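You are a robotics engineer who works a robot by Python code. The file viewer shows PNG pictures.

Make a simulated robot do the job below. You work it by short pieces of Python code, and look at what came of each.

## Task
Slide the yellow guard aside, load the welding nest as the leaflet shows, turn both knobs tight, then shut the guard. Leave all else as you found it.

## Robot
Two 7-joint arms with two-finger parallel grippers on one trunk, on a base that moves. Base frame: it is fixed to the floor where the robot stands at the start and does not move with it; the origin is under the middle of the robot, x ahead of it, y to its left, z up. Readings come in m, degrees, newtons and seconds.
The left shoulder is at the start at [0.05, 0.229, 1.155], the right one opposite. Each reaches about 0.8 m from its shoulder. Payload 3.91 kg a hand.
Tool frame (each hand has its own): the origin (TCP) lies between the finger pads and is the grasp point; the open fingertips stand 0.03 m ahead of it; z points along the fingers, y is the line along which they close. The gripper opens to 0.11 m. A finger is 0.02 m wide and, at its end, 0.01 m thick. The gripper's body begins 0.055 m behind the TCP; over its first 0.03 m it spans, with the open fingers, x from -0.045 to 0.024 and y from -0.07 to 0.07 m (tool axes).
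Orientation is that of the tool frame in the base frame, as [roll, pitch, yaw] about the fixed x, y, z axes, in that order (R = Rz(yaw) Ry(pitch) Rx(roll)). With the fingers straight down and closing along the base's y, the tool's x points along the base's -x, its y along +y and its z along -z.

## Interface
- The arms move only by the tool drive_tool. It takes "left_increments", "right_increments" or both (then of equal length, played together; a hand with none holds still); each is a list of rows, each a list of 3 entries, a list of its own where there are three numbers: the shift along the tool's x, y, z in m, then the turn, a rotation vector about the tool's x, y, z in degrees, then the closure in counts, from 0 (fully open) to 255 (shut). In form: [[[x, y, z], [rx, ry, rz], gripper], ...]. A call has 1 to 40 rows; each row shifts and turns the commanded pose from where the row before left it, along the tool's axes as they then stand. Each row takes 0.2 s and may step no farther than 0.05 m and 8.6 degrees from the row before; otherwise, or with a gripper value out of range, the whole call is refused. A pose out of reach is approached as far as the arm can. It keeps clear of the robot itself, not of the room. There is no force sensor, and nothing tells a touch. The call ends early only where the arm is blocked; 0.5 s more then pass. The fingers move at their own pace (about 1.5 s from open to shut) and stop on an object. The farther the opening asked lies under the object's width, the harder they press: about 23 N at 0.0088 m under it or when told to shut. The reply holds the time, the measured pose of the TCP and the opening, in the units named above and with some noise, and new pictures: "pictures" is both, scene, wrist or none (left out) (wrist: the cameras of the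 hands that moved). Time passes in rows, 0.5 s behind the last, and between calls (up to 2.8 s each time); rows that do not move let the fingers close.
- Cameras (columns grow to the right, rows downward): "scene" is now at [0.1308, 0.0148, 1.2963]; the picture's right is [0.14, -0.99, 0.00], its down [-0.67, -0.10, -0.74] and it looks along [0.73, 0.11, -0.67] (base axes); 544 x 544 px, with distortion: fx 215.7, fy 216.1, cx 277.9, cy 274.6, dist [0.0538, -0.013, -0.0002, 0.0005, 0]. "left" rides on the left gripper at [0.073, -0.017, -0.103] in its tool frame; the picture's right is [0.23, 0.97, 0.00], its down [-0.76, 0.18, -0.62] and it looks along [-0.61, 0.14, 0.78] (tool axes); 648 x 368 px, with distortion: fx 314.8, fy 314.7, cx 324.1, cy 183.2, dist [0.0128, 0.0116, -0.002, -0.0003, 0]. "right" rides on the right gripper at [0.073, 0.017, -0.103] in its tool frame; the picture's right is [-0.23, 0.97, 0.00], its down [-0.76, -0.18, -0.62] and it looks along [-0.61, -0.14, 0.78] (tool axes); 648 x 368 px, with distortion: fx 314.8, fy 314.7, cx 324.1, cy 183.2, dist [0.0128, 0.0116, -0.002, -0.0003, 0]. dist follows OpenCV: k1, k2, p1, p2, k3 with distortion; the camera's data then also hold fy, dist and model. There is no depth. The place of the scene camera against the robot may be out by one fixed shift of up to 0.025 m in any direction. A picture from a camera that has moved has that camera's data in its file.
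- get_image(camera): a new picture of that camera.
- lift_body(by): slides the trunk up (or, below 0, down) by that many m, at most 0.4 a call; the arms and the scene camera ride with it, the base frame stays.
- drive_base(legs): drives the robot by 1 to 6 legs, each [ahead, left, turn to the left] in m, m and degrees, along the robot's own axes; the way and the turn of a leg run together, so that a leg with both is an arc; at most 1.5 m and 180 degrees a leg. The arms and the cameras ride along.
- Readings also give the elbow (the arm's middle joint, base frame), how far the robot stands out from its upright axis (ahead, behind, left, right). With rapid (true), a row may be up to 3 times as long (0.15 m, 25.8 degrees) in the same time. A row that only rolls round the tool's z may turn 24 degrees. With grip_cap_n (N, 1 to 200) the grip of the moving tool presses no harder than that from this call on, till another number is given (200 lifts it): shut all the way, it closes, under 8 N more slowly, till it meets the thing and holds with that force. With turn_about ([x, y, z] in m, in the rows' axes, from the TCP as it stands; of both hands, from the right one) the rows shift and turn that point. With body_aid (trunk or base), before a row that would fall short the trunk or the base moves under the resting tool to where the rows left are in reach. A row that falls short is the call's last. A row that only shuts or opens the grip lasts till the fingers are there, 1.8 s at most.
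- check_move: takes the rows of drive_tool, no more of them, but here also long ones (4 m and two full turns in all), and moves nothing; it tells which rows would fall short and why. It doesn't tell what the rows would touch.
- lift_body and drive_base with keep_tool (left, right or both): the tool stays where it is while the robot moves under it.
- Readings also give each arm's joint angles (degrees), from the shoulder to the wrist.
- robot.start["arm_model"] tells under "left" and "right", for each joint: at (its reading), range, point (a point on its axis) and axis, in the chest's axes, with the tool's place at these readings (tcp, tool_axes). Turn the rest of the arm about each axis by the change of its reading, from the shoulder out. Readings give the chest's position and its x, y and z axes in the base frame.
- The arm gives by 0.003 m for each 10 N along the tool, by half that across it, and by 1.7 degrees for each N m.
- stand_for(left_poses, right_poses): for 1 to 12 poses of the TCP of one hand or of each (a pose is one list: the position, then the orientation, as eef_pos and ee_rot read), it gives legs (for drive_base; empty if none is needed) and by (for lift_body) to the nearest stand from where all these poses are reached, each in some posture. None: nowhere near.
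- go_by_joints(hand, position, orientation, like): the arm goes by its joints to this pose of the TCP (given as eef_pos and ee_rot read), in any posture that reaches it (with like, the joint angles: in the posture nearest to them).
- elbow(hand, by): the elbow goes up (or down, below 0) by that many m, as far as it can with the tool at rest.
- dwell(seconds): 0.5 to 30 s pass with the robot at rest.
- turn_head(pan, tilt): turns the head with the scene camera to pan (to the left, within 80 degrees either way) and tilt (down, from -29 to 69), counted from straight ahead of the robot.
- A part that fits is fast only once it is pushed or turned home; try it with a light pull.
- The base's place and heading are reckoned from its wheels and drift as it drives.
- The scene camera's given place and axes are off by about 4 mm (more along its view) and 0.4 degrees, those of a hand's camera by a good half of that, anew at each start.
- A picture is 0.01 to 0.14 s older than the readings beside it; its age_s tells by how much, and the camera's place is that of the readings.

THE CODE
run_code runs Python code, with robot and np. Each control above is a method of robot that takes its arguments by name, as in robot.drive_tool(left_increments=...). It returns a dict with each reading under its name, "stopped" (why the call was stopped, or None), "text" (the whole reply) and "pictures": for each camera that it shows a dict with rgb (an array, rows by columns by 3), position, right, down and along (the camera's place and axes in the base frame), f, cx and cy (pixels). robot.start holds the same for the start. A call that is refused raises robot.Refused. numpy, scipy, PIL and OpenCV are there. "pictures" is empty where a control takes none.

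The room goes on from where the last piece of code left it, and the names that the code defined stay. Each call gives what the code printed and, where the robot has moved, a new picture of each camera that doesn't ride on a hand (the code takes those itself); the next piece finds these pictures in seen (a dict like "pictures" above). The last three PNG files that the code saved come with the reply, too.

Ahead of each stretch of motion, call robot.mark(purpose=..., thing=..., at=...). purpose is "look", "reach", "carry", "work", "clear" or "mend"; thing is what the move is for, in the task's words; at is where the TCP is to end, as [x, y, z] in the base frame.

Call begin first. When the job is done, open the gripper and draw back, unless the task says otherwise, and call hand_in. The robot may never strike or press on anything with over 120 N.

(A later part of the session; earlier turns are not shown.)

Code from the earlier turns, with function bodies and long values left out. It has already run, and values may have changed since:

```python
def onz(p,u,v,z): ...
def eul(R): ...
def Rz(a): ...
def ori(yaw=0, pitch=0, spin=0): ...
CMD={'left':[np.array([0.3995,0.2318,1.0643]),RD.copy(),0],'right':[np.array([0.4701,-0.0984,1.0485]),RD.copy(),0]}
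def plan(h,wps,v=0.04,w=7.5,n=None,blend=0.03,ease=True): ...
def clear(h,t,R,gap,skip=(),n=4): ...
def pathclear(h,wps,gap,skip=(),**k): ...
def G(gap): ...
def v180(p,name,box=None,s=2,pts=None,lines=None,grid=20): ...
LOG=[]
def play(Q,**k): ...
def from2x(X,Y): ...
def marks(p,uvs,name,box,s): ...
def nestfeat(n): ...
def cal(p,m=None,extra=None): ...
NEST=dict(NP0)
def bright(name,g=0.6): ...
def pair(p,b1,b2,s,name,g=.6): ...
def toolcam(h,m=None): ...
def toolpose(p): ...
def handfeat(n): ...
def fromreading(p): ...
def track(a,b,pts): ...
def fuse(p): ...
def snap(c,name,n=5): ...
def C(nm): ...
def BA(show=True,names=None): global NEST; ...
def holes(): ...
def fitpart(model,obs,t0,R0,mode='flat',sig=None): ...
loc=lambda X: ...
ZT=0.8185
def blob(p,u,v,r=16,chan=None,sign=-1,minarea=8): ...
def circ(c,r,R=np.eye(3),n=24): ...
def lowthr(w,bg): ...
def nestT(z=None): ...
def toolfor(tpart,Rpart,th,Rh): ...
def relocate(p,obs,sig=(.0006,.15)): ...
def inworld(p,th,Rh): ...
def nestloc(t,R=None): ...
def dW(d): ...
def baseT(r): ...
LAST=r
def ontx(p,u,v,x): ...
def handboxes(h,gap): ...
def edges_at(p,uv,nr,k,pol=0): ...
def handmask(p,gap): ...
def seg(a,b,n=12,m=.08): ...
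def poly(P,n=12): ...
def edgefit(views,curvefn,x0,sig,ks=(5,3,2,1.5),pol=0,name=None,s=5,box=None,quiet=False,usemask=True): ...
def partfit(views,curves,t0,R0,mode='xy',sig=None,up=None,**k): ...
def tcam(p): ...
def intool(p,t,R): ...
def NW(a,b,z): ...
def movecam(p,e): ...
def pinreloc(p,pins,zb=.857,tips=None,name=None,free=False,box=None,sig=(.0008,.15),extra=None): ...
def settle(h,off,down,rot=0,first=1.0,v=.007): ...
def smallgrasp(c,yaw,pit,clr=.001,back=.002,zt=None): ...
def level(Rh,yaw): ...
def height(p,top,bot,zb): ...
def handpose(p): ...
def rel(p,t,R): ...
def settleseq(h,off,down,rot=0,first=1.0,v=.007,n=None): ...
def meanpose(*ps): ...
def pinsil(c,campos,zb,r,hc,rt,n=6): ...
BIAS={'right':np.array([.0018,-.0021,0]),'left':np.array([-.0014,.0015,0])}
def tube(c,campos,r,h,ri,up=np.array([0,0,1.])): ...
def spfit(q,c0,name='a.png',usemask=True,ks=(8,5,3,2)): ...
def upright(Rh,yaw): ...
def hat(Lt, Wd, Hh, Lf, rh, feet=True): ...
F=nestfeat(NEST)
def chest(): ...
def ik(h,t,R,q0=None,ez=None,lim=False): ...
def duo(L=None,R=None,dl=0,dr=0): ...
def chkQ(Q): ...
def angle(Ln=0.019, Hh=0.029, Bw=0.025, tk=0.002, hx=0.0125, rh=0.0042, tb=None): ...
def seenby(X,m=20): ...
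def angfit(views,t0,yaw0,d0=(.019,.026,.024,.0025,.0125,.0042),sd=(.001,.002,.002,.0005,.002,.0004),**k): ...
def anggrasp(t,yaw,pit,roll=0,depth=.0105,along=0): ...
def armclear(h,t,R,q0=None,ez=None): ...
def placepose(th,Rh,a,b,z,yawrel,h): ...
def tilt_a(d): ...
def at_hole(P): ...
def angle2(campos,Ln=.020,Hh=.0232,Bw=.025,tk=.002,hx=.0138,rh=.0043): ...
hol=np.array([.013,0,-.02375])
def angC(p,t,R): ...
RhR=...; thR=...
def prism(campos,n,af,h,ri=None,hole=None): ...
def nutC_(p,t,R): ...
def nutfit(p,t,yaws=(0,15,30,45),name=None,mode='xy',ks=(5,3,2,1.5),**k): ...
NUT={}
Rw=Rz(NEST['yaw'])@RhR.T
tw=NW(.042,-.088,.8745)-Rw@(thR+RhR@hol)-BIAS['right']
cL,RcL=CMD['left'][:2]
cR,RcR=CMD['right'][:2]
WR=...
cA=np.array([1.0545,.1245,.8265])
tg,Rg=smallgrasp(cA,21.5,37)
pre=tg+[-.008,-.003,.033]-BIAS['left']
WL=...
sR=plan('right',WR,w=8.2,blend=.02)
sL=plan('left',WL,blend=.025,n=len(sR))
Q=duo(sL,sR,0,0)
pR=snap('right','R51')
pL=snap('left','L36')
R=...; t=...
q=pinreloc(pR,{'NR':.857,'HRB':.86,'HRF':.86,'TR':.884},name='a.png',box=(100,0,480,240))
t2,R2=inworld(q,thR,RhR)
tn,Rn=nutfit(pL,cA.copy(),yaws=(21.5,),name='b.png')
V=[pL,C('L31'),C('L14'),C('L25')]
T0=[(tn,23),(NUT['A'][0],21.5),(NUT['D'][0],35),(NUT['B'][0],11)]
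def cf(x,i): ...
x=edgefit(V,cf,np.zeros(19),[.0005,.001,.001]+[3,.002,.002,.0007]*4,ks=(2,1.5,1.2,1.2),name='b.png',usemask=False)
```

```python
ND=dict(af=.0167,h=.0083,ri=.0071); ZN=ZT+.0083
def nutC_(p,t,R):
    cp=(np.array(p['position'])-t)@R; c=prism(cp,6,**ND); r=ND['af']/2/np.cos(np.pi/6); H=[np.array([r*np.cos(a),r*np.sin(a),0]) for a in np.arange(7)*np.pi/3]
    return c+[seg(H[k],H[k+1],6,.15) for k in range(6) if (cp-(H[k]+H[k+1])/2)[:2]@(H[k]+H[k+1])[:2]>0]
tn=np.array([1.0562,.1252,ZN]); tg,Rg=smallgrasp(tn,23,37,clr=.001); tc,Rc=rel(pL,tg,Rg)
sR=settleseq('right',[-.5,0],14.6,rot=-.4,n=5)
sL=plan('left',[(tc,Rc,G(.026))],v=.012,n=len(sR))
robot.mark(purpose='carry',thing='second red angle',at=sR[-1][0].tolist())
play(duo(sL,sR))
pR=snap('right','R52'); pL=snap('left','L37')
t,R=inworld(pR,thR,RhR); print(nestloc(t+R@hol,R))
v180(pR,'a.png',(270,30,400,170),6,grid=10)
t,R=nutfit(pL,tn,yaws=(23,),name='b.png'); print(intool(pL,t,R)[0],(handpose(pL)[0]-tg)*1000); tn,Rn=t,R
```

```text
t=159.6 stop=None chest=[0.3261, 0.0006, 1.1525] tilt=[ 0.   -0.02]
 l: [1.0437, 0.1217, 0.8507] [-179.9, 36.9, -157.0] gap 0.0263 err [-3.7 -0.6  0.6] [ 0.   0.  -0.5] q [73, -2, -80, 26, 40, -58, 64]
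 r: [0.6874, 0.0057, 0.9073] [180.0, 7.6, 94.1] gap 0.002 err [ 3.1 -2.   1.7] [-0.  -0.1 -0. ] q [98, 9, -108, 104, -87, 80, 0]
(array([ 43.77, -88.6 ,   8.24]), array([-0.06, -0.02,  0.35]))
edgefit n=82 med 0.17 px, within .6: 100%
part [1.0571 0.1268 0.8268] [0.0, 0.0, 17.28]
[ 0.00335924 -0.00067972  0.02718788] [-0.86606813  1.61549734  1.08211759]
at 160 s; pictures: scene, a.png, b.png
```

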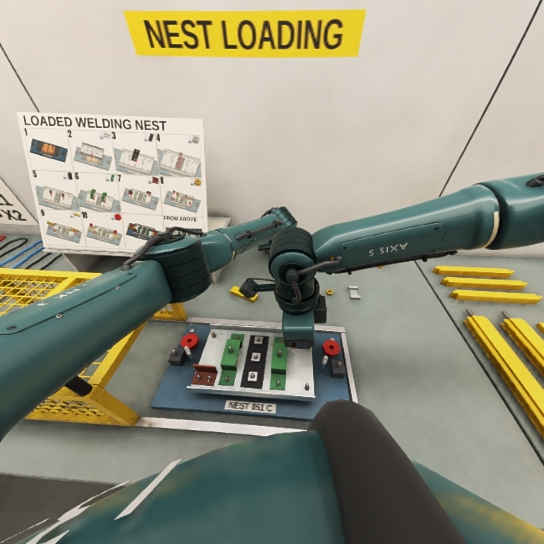

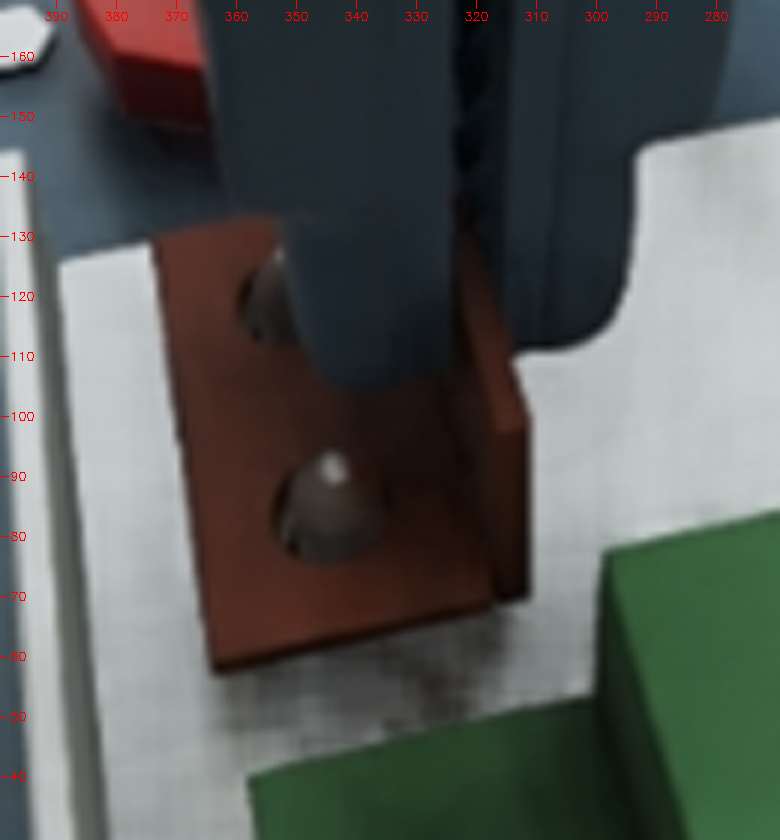

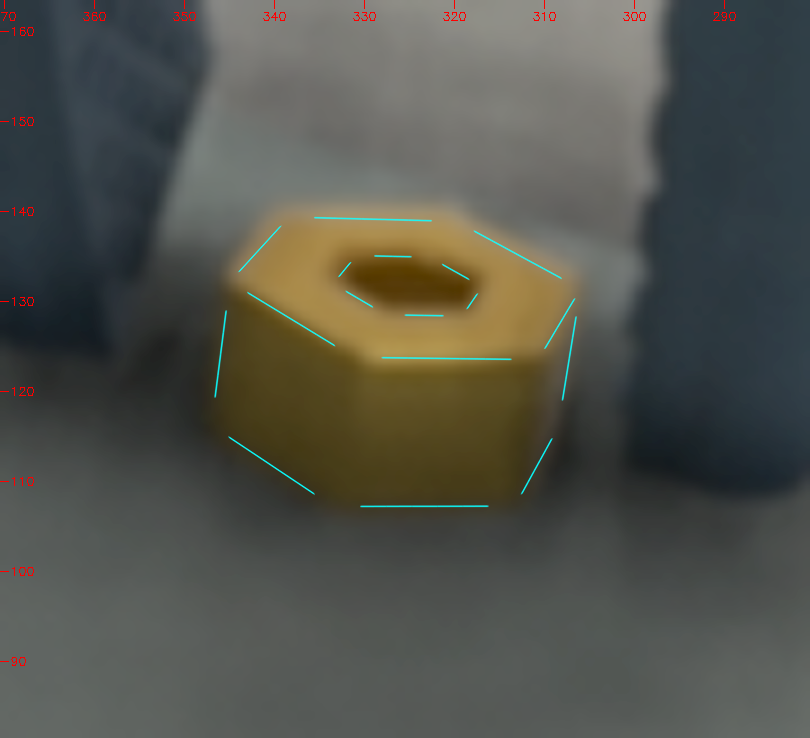

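```python
t0_,R0_=handpose(pL); Rt=Rz(-5); t1_=tn+Rt@(t0_-tn)+[.0005,0,-.0004]
tc,Rc=rel(pL,t1_,Rt@R0_)
robot.mark(purpose='reach',thing='brass nut',at=tc.tolist())
play({'left':[(tc,Rc,G(.024)),(tc,Rc,255)],'right':[(CMD['right'][0],CMD['right'][1],255),(CMD['right'][0],CMD['right'][1],G(.009))]})
pR=snap('right','R53'); pL=snap('left','L38')
v180(pR,'a.png',(270,30,400,170),6,grid=10)
t,R=nutfit(pL,tn,yaws=(17.5,),name='b.png',usemask=False); thL,RhL=intool(pL,t,R); print(thL,eul(RhL))
t,R=partfit([tcam(pL)],nutC_(tcam(pL),thL,RhL),thL,RhL,'full',up=True,usemask=False,sig=[.002,.002,.002,.02,.02,.05],ks=(2,1.5,1.2))
```

```text
t=160.9 stop=None chest=[0.3261, 0.0008, 1.1525] tilt=[0. 0.]
 l: [1.0447, 0.123, 0.8519] [-179.9, 36.9, -162.0] gap 0.0185 err [-2.9 -0.4  2.2] [ 0.   0.  -0.5] q [72, 1, -80, 31, 40, -58, 60]
 r: [0.6857, 0.0076, 0.9051] [180.0, 7.3, 94.0] gap 0.0102 err [ 1.4 -0.1 -0.5] [ 0.3 -0.  -0.1] q [97, 9, -108, 104, -87, 79, 0]
edgefit n=82 med 0.23 px, within .6: 89%
part [1.059  0.1278 0.8268] [0.0, 0.0, 9.5]
[0.00272538 0.00062707 0.02773111] [173.8, -36.39, -169.48]
edgefit n=82 med 0.12 px, within .6: 100%
part [ 0.0057 -0.0002  0.0219] [178.34, -36.81, -176.68]
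at 161 s; pictures: scene, a.png, b.png
```

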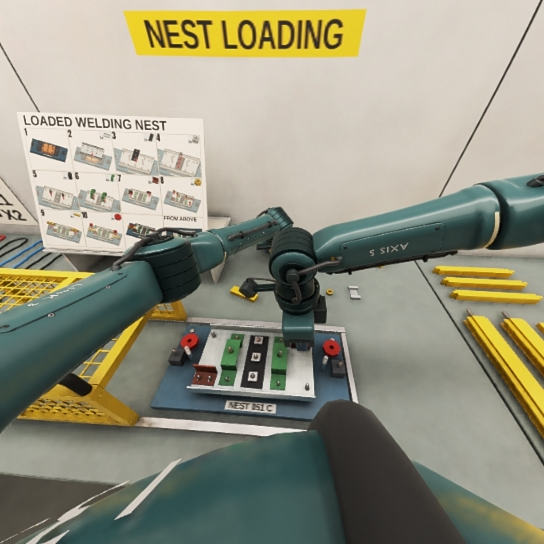

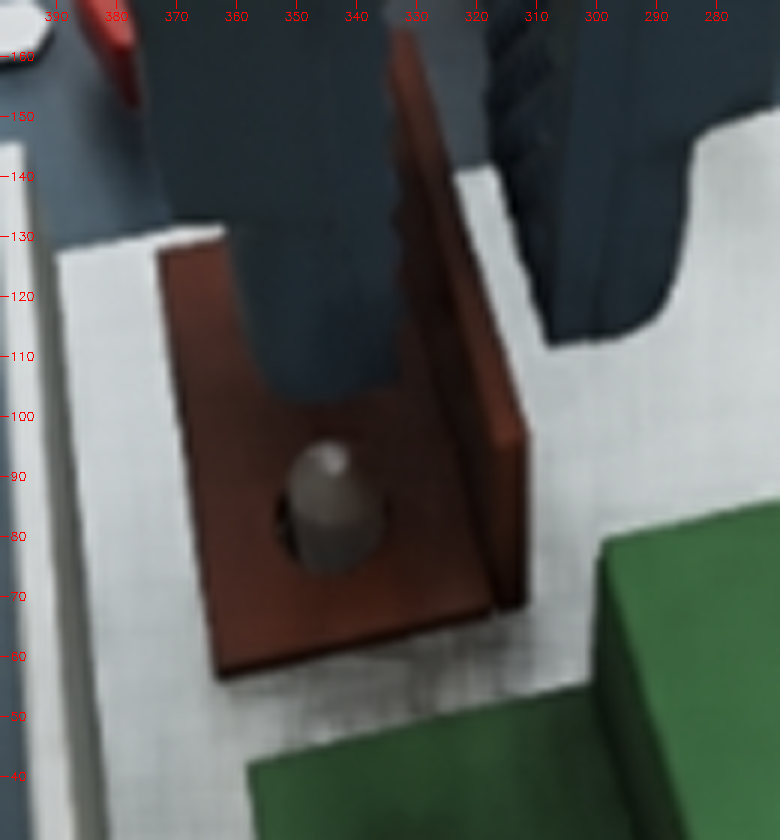

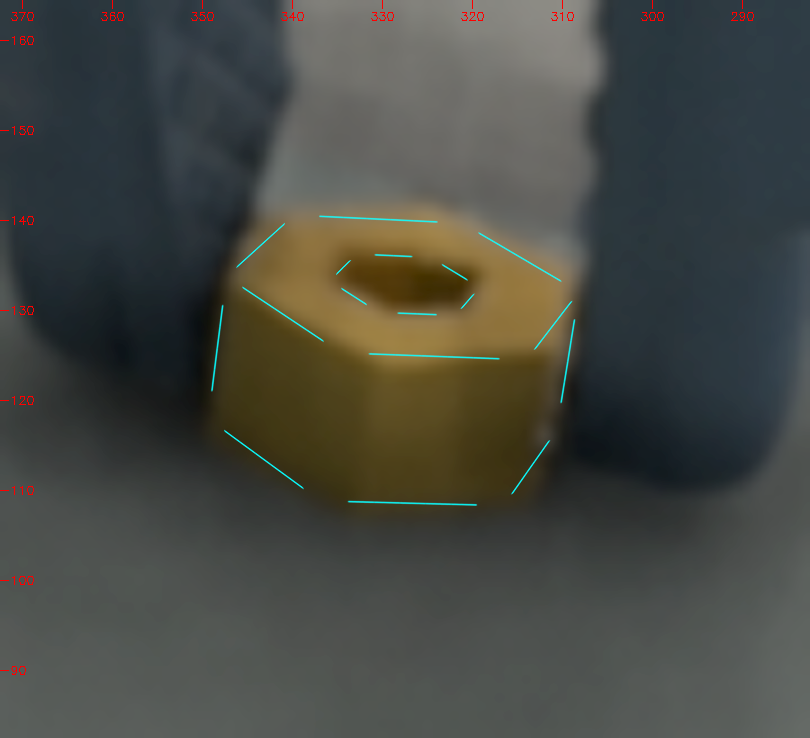

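```python
pL2=snap('left','L39',n=10)
r=robot.get_image(camera='left'); print({k:v for k,v in r.items() if 'gap' in k or k=='clock'})
def enh(p,box,name,s=12,lines=None):
    q=dict(p); a=p['rgb'].astype(float); x0,y0,x1,y1=box; w=a[y0:y1,x0:x1]; lo,hi=np.percentile(w,.5),np.percentile(w,99.7)
    q['rgb']=(np.clip((a-lo)/(hi-lo),0,1)**.7*255).astype(np.uint8); v180(q,name,box,s,grid=10,lines=lines)
enh(pL2,(295,95,365,155),'a.png',14); enh(C('L37'),(295,95,365,155),'b.png',14); enh(C('L36'),(305,52,375,112),'c.png',14)
```

```text
{}
at 161 s; pictures: a.png, b.png, c.png
```

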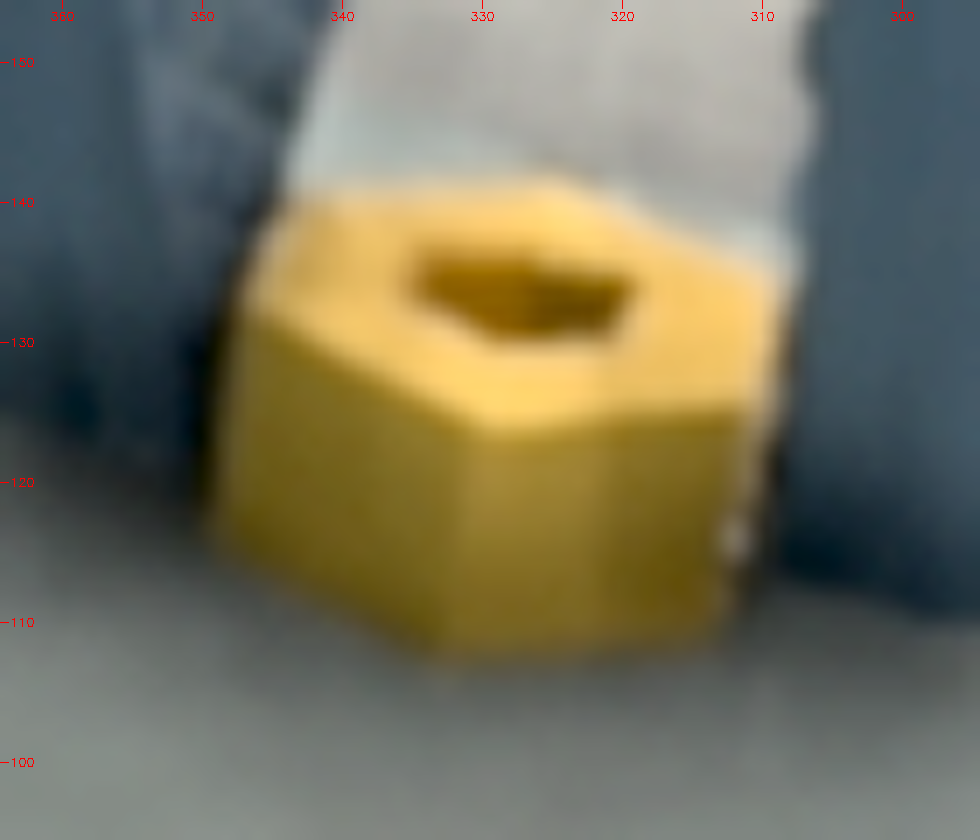

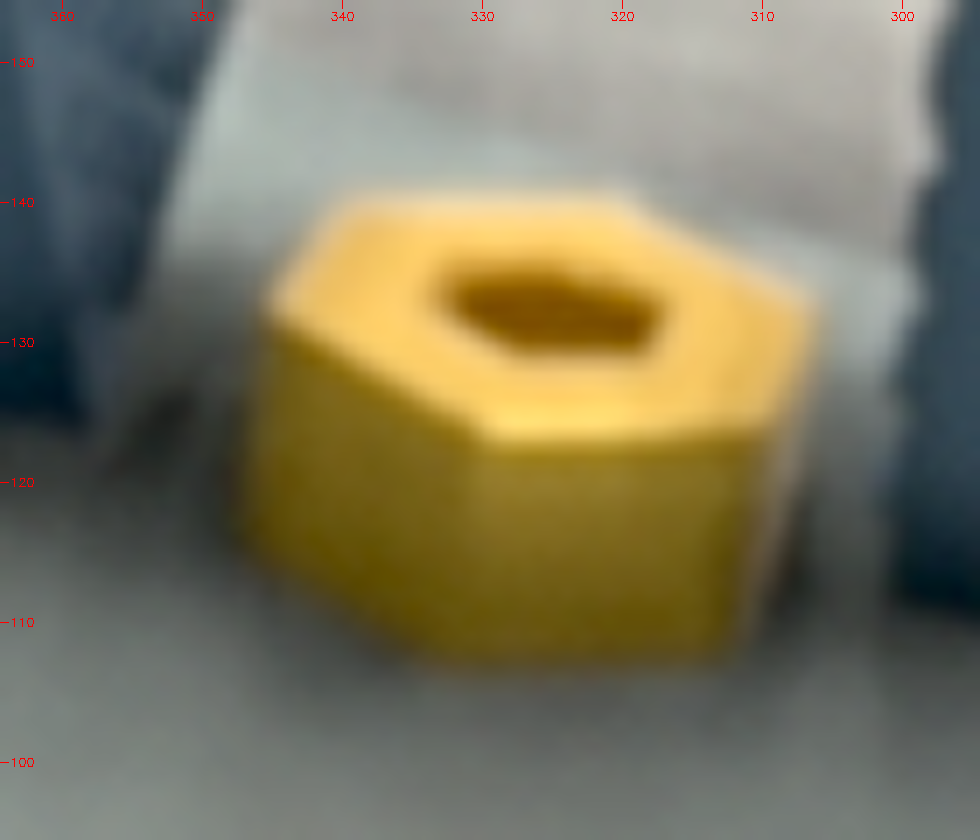

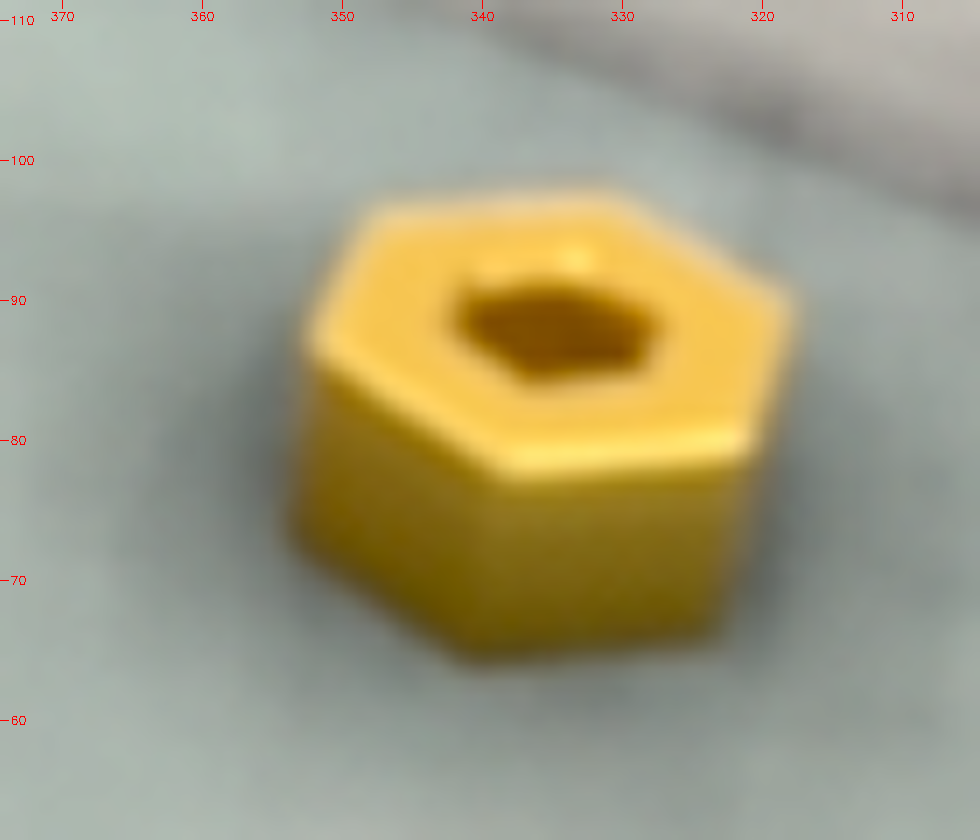

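```python
def uvX(X,Y,x1,y1,s): return (x1-.5-(X+.5)/s, y1-.5-(Y+.5)/s)
A_=[(240,305),(290,197),(550,175),(785,280),(752,408),(492,432)]
B_=[(268,310),(345,195),(622,195),(820,305),(770,432),(490,445)]
C_=[(305,345),(372,208),(608,192),(795,300),(752,455),(512,480)]
for nm,pts_,x1,y1 in(('L39',A_,365,155),('L37',B_,365,155),('L36',C_,375,112)):
    uv=[uvX(X,Y,x1,y1,14) for X,Y in pts_]; p=C(nm); P=np.array([onz(p,u,v,ZN) for u,v in uv]); c=P.mean(0); d=P-c
    print(nm,c.round(4),(np.linalg.norm(d,axis=1)*1000).round(1),np.degrees(np.arctan2(d[:,1],d[:,0])).round(0), 'hand yaw',eul(handpose(p)[1]))
print([ (l[3]['clock'],l[3]['left_finger_gap']) for l in LOG if .012<l[3]['left_finger_gap']<.0195])
```

```text
L39 [1.0594 0.1281 0.8268] [10.  10.1 10.9 10.3 10.2 10.7] [ 139.   83.   23.  -38. -101. -155.] hand yaw [-179.89, 36.84, -161.98]
L37 [1.0577 0.1271 0.8268] [10.  10.6 10.9  9.9 10.3 11. ] [ 140.   79.   20.  -38. -102. -157.] hand yaw [-179.94, 36.89, -157.07]
L36 [1.0571 0.1253 0.8268] [10.  10.3 10.3 10.  10.3 10.4] [ 141.   80.   22.  -36. -102. -156.] hand yaw [179.87, 37.06, -159.02]
[(24.3, 0.0186), (28.6, 0.0186), (29.6, 0.0186), (37.0, 0.0156), (39.8, 0.0156), (43.0, 0.0156), (43.9, 0.0156), (44.6, 0.0156), (46.6, 0.0156), (49.5, 0.0156), (52.2, 0.0156), (52.9, 0.0156), (54.1, 0.0156), (55.8, 0.0156), (56.7, 0.0156), (58.7, 0.0156), (64.3, 0.0156), (65.5, 0.0156), (69.9, 0.0156), (71.3, 0.0156), (72.4, 0.0156), (72.8, 0.0156), (76.5, 0.0156), (79.3, 0.0156), (80.3, 0.0156), (83.6, 0.0156), (84.9, 0.0156), (85.3, 0.0156), (85.9, 0.0156), (90.0, 0.0156), (91.3, 0.0156), (160.9, 0.0185)]
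at 161 s; pictures: none, as the robot has not moved
```

```python
ND=dict(af=.018,h=.008,ri=.008); ZN=ZT+.008
def yel(p):
    q=dict(p); a=p['rgb'].astype(float); y=np.clip((a[...,0]-a[...,2])*1.6+30,0,255); q['rgb']=np.dstack([y,y,y]).astype(np.uint8)
    for k in list(q):
        if k.startswith('_') : q.pop(k)
    return q
for nm,c in(('L36',[1.0571,.1253]),('L37',[1.0577,.1271]),('L39',[1.0594,.1281])):
    p=C(nm); t=np.r_[c,ZN]; R=Rz(21.5)
    for mode in('xy','flat'):
        t_,R_=partfit([yel(p)],nutC_(p,t,R),t,R,mode,ks=(2,1.5,1.2),usemask=False,name='a.png' if mode=='xy' else None)
    th_,Rh_=handpose(p); print(nm,'low corner',((th_+Rh_@[.01,0,.03])[2]-ZT)*1000,intool(p,t_,R_)[0].round(4))
```

```text
edgefit n=82 med 0.09 px, within .6: 100%
part [1.0572 0.1255 0.8265] [0.0, 0.0, 24.34]
edgefit n=82 med 0.10 px, within .6: 100%
part [1.0585 0.1263 0.8255] [0.0, 0.0, 23.68]
L36 low corner 33.34519518002832 [0.0124 0.0029 0.0613]
edgefit n=82 med 0.11 px, within .6: 100%
part [1.0576 0.1272 0.8265] [0.0, 0.0, 24.06]
edgefit n=82 med 0.12 px, within .6: 100%
part [1.0575 0.1271 0.8266] [0.0, 0.0, 24.17]
L37 low corner 2.063721236821414 [ 0.0031 -0.0005  0.0277]
edgefit n=82 med 0.14 px, within .6: 100%
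part [1.0595 0.1281 0.8265] [0.0, 0.0, 20.32]
edgefit n=82 med 0.10 px, within .6: 100%
part [1.0573 0.127  0.8277] [0.0, 0.0, 21.57]
L39 low corner 2.123502490130713 [0.0037 0.0004 0.0259]
at 161 s; pictures: a.png
```

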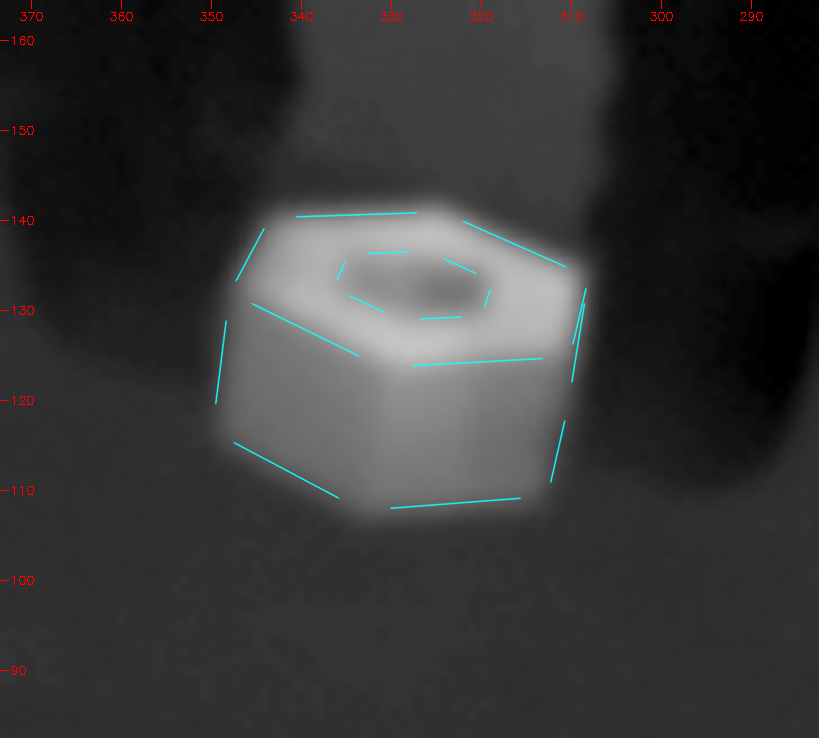

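```python
def nutfit(p,t,yaw,name=None,mode='xy',ks=(4,2.5,1.5,1.2),**k):
    R=Rz(yaw); t=np.array(t,float); q=yel(p)
    t,R=partfit([q],nutC_(p,t,R),t,R,'xy',ks=ks[:2],usemask=False,quiet=True,**k)
    return partfit([q],nutC_(p,t,R),t,R,mode,ks=ks[2:],usemask=False,name=name,**k)
for k,nm,y in(('B','L25',11),('C','L25',-15),('C','R19',-15),('D','L14',35)):
    NUT[k]=nutfit(C(nm),np.r_[NUT[k][0][:2],ZN],y)
thL=np.array([.0031,.0005,.027]); RhL=intool(C('L39'),tn,Rz(21.3))[1]
def nutpose(th,Rh,pin,ztop,yawrel,h):
    R=Rz(NEST['yaw']+yawrel)@Rh.T; return np.r_[F[pin][:2],ztop]-R@th-BIAS[h],R
BIAS['left']=np.array([-.002,.0003,0])
tw,Rw=nutpose(thL,RhL,'TL',.8975+.008+.004,60,'left'); print(tw,eul(Rw))
cL,RcL=CMD['left'][:2]; cR,RcR=CMD['right'][:2]
WL=[(cL+[-.015,0,.04],RcL,255),(np.array([.86,.15,.95]),Rz(-5)@RcL,255),(np.array([.74,.15,.96]),Rz(-25)@Rw,255),(tw+[.004,0,.022],Rw,255),(tw,Rw,255)]
cC=NUT['C'][0]; tgR,RgR=smallgrasp(cC,eul(NUT['C'][1])[2],8); preR=tgR-.035*RgR[:,2]-BIAS['right']
WR=[(cR+[0,0,.04],RcR,G(.009)),(np.array([.76,-.07,.945]),ori(-50,6),G(.02)),(preR+[-.01,0,.015],RgR,G(.03)),(preR,RgR,G(.03))]
print(pathclear('left',WL,.018,skip=('nest',))); print(pathclear('right',WR,None,skip=('nest',)))
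sR=plan('right',WR,blend=.02); sL=plan('left',WL,blend=.025); print(len(sL),len(sR))
Q=duo(sL,sR,2,0); chkQ(Q)
```

```text
part [ 0.8284 -0.0452  0.8265] [0.0, 0.0, 15.08]
edgefit n=82 med 0.26 px, within .6: 95%
part [ 0.8283 -0.0452  0.8265] [0.0, 0.0, 15.68]
part [ 0.8894 -0.0684  0.8265] [0.0, 0.0, -13.96]
edgefit n=82 med 0.07 px, within .6: 100%
part [ 0.8895 -0.0685  0.8265] [0.0, 0.0, -13.99]
part [ 0.8883 -0.0671  0.8265] [0.0, 0.0, -16.72]
edgefit n=76 med 0.20 px, within .6: 96%
part [ 0.8882 -0.067   0.8265] [0.0, 0.0, -17.53]
part [0.8399 0.0148 0.8265] [0.0, 0.0, 36.35]
edgefit n=76 med 0.11 px, within .6: 99%
part [0.8399 0.0147 0.8265] [0.0, 0.0, 36.24]
[0.64292022 0.12307297 0.9329682 ] [-179.89, 36.84, -119.45]
[(10.3, 0, 'tip-1', 'table'), (10.3, 0, 'tip1', 'table'), (15.1, 0, 'tip-1', 'wall'), (22.5, 0, 'tip1', 'wall'), (27.5, 0, 'rail', 'wall')]
[(35.7, 22, 'tip-1', 'table'), (35.7, 22, 'tip1', 'table'), (62.3, 22, 'fin-1', 'table'), (62.3, 22, 'fin1', 'table'), (68.2, 16, 'tip-1', 'rail_b')]
14 12
16 rows: every row is in reach
at 161 s; pictures: scene
```

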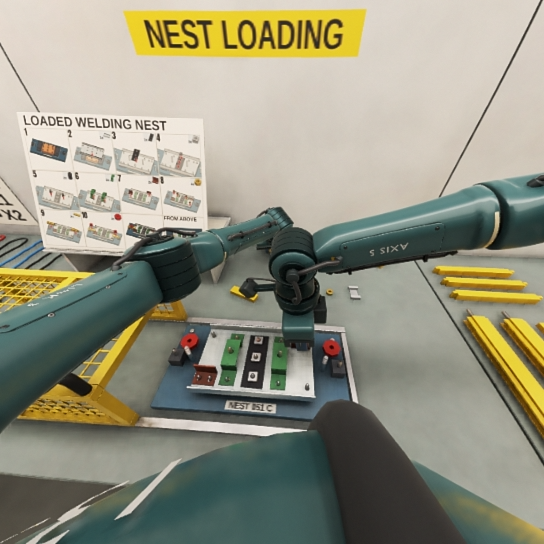

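```python
print(armclear('left',tw,Rw))
robot.mark(purpose='carry',thing='brass nut',at=tw.tolist())
play(Q); print(LAST['left_elbow'])
pR=snap('right','R54'); pL=snap('left','L40')
tq=yel(tcam(pL)); t,R=partfit([tq],nutC_(tq,thL,RhL),thL,RhL,'full',up=True,usemask=False,sig=[.001,.001,.001,.02,.02,.05],ks=(2,1.5,1.2),name='c.png'); print((t-thL)*1000)
q=pinreloc(pL,{'NL':.857,'HLB':.86,'TL':.884,'C0':.868,'CB':.868,'CF':.868,'HLF':.86},name='a.png',box=(130,0,520,240))
print(nestloc(*inworld(q,t,R@Rz(-60)))); print(nestloc(*inworld(q,thL,RhL@Rz(-60))))
tn,Rn=nutfit(pR,cC,-15.5,name='b.png')
```

```text
([(-65, 'upper', 'guard'), (-61, 'upper', 'handle'), (-55, 'fore', 'guard')], array([0.573, 0.273, 0.917]))
t=164.7 stop=None chest=[0.3269, 0.0022, 1.1519] tilt=[0. 0.]
 l: [0.6408, 0.124, 0.9317] [-179.9, 36.6, -119.8] gap 0.0185 err [-2.1  0.9 -1.3] [-0.2  0.1 -0.3] q [93, 17, -107, 129, 77, -112, 173]
 r: [0.8828, -0.0638, 0.8865] [180.0, 8.0, 162.6] gap 0.0295 err [ 3.  -1.   1.2] [ 0.  -0.   0.1] q [92, 15, -108, 73, -91, 72, -103]
[0.6756, 0.2983, 1.1628]
edgefit n=82 med 0.15 px, within .6: 99%
part [0.0035 0.0006 0.0264] [-176.92, -37.38, 176.64]
[ 0.41399356  0.07183548 -0.59604474]
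edgefit n=58 med 0.15 px, within .6: 93%
cam shift [-0.34  0.22  0.4 ] [-0.04 -0.04  0.  ]
(array([-1.22, 48.41, 56.01]), array([-0.16,  1.23, -1.04]))
(array([-0.78, 48.94, 55.78]), array([-0.15,  0.08, -0.36]))
part [ 0.8898 -0.0683  0.8265] [0.0, 0.0, -20.68]
edgefit n=82 med 0.13 px, within .6: 100%
part [ 0.8898 -0.0683  0.8265] [0.0, 0.0, -20.6]
at 165 s; pictures: scene, c.png, a.png, b.png
```

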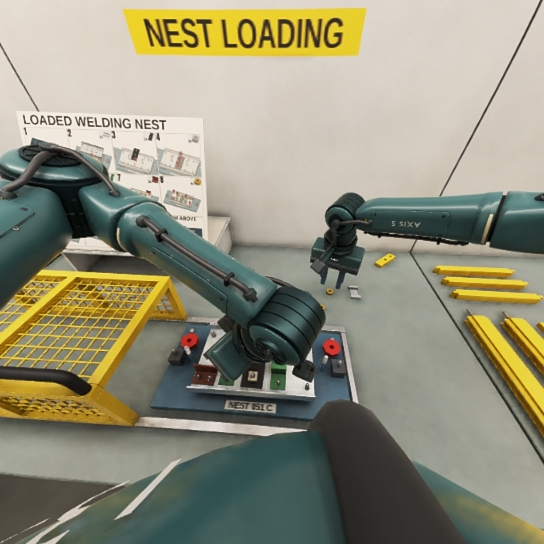

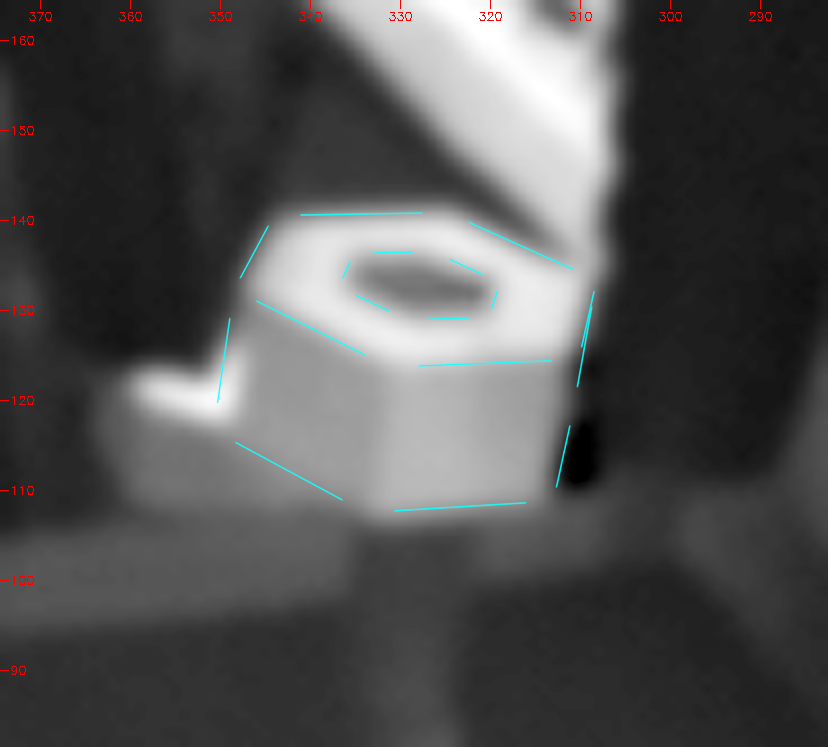

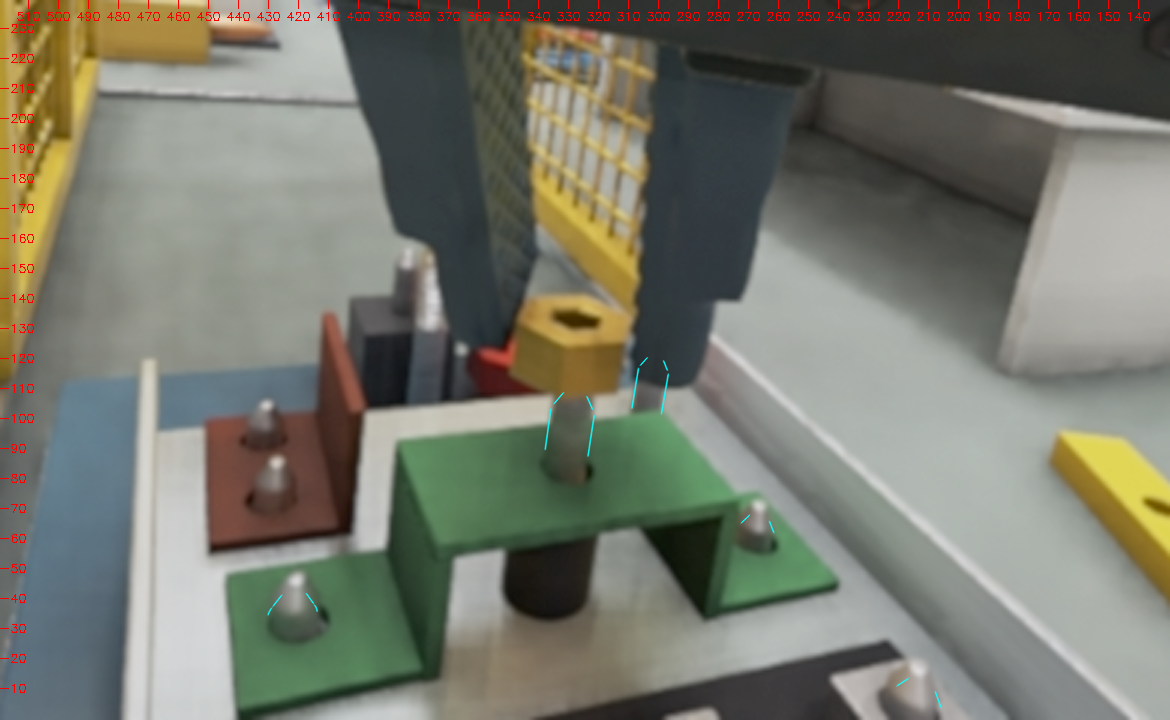

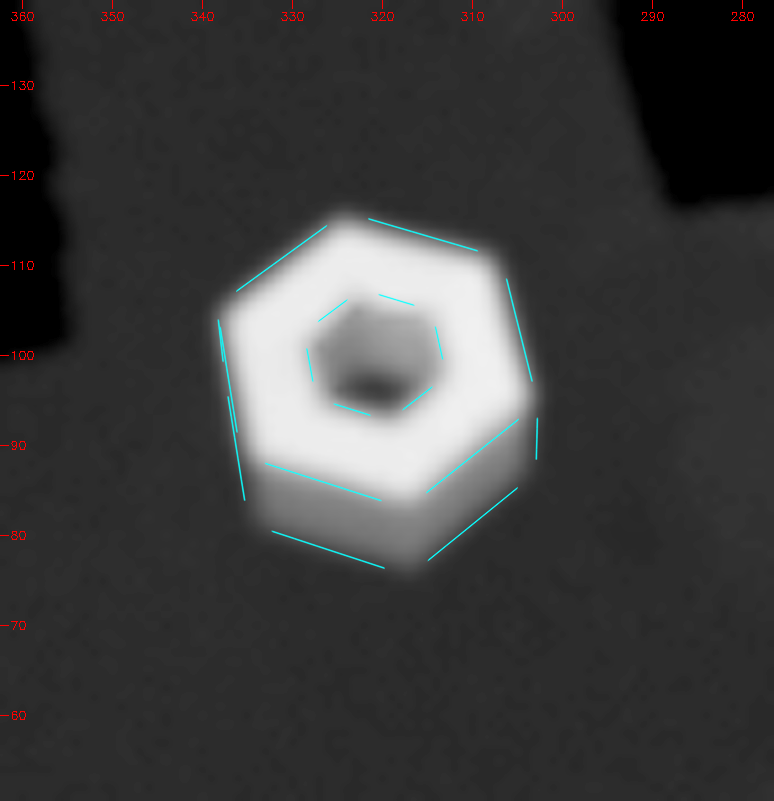

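```python
thL=(thL+t)/2
tgR,RgR=smallgrasp(tn,-19.5,8,clr=.0012); tc,Rc=rel(pR,tgR,RgR)
sL=settleseq('left',[-1.0,1.65],20.2,rot=0,n=6)
sR=plan('right',[(tc,Rc,G(.027))],v=.012,n=len(sL))
Q=duo(sL,sR); chkQ(Q)
```

```text
6 rows: every row is in reach
at 165 s; pictures: scene
```

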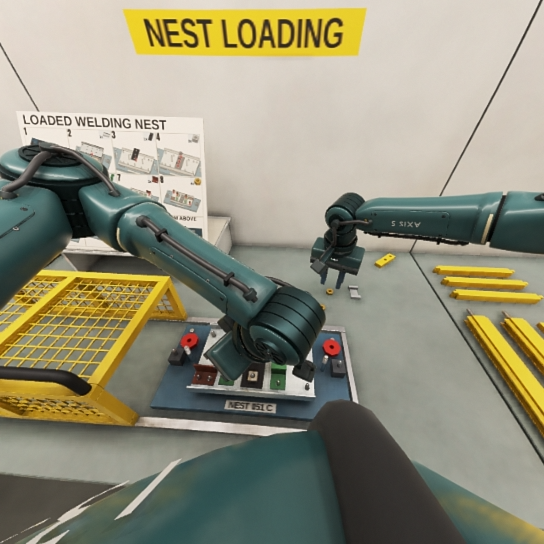

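```python
robot.mark(purpose='carry',thing='brass nut',at=sL[-1][0].tolist())
play(Q)
pR=snap('right','R55'); pL=snap('left','L41')
tq=yel(tcam(pL)); t,R=partfit([tq],nutC_(tq,thL,RhL),thL,RhL,'full',up=True,usemask=False,sig=[.001,.001,.001,.05,.05,.05],ks=(2,1.5,1.2)); print((t-thL)*1000, nestloc(*inworld(pL,t,R@Rz(-60))))
v180(pL,'a.png',(260,60,420,180),6,grid=10)
tn,Rn=nutfit(pR,tn,-19.5,name='b.png'); print(intool(pR,tn,Rn)[0],(handpose(pR)[0]-tgR)*1000)
```

```text
t=166.3 stop=None chest=[0.3263, 0.0014, 1.154] tilt=[-0.06 -0.02]
 l: [0.6392, 0.1216, 0.917] [-179.5, 37.0, -119.6] gap 0.0163 err [-4.8  0.1  4.2] [-0.  -0.4 -0.4] q [90, 16, -108, 128, 74, -112, 173]
 r: [0.8867, -0.0666, 0.85] [180.0, 7.9, 160.5] gap 0.0277 err [1.9 0.3 0.6] [0.  0.1 0.1] q [88, 13, -109, 68, -93, 69, -103]
edgefit n=52 med 0.22 px, within .6: 100%
part [0.0032 0.001  0.027 ] [-175.92, -31.85, 171.55]
[-0.1536469   0.41856789  0.32488373] (array([-1.55, 45.85, 40.35]), array([ 3.61, -3.48,  3.47]))
part [ 0.889  -0.0676  0.8265] [0.0, 0.0, -20.9]
edgefit n=82 med 0.14 px, within .6: 100%
part [ 0.8889 -0.0676  0.8265] [0.0, 0.0, -20.85]
[0.00140262 0.00045212 0.02394778] [-0.88709456  0.23956416 -0.38649895]
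at 166 s; pictures: scene, a.png, b.png
```

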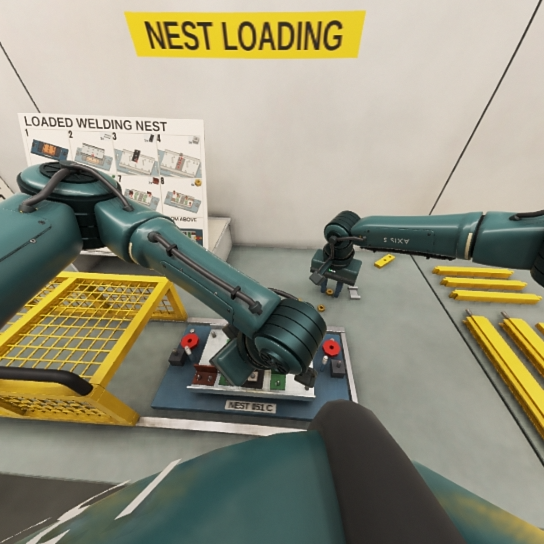

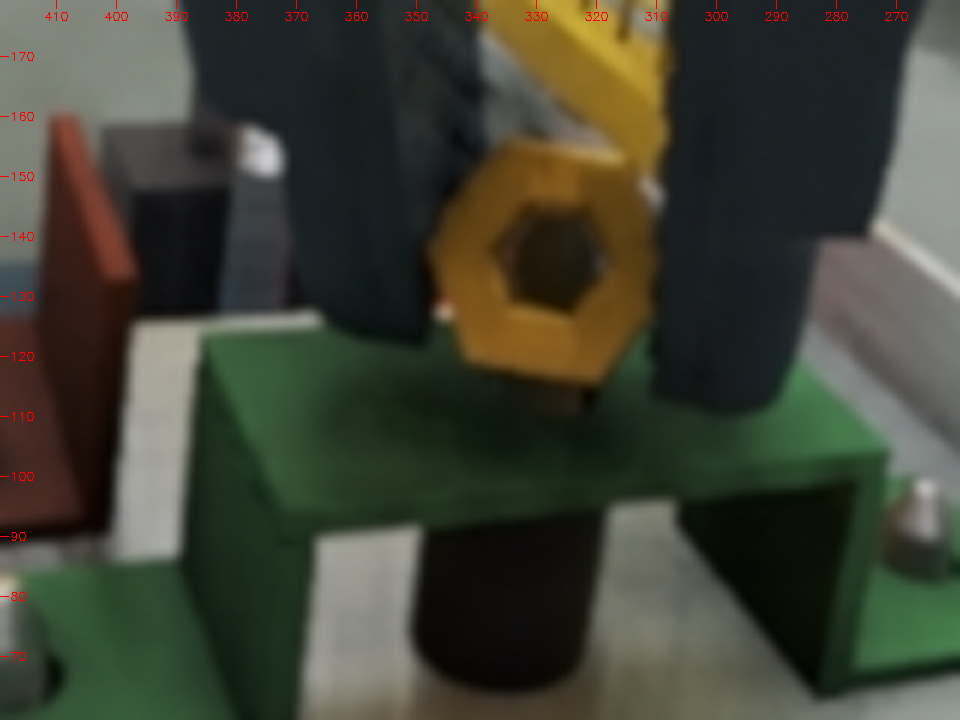

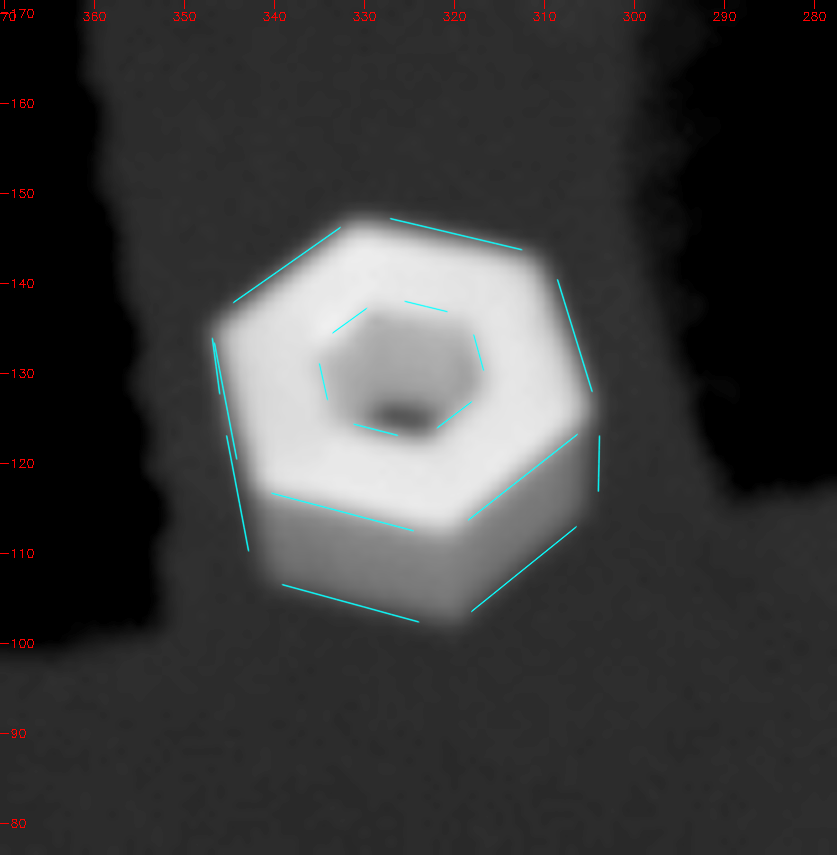

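```python
cL,RcL=CMD['left'][:2]; f_h=Rz(60.3)[:,0]
sL=[(cL-f_h*.003+[0,0,.004],RcL,255),(cL-f_h*.005+[0,0,.013],RcL,255),(cL-f_h*.006+[0,0,.024],RcL,255),(cL-f_h*.006+[0,0,.030],RcL,255)]
robot.mark(purpose='mend',thing='brass nut',at=sL[-1][0].tolist())
play({'left':sL,'right':[(CMD['right'][0],Rz(-1.2)@CMD['right'][1],255)]*4})
pR=snap('right','R56'); pL=snap('left','L42')
enh(pL,(290,95,370,175),'a.png',11); enh(pR,(285,90,365,170),'b.png',11)
```

```text
t=167.6 stop=None chest=[0.3264, 0.0008, 1.1538] tilt=[-0.01  0.  ]
 l: [0.6377, 0.1186, 0.9448] [-179.8, 36.7, -119.8] gap 0.0163 err [-3.4  2.3  2. ] [-0.2  0.  -0.4] q [91, 16, -104, 129, 78, -115, 173]
 r: [0.887, -0.0666, 0.85] [180.0, 7.9, 159.1] gap 0.0186 err [2.2 0.3 0.6] [ 0.   0.1 -0.1] q [88, 13, -109, 68, -93, 69, -101]
at 168 s; pictures: scene, a.png, b.png
```

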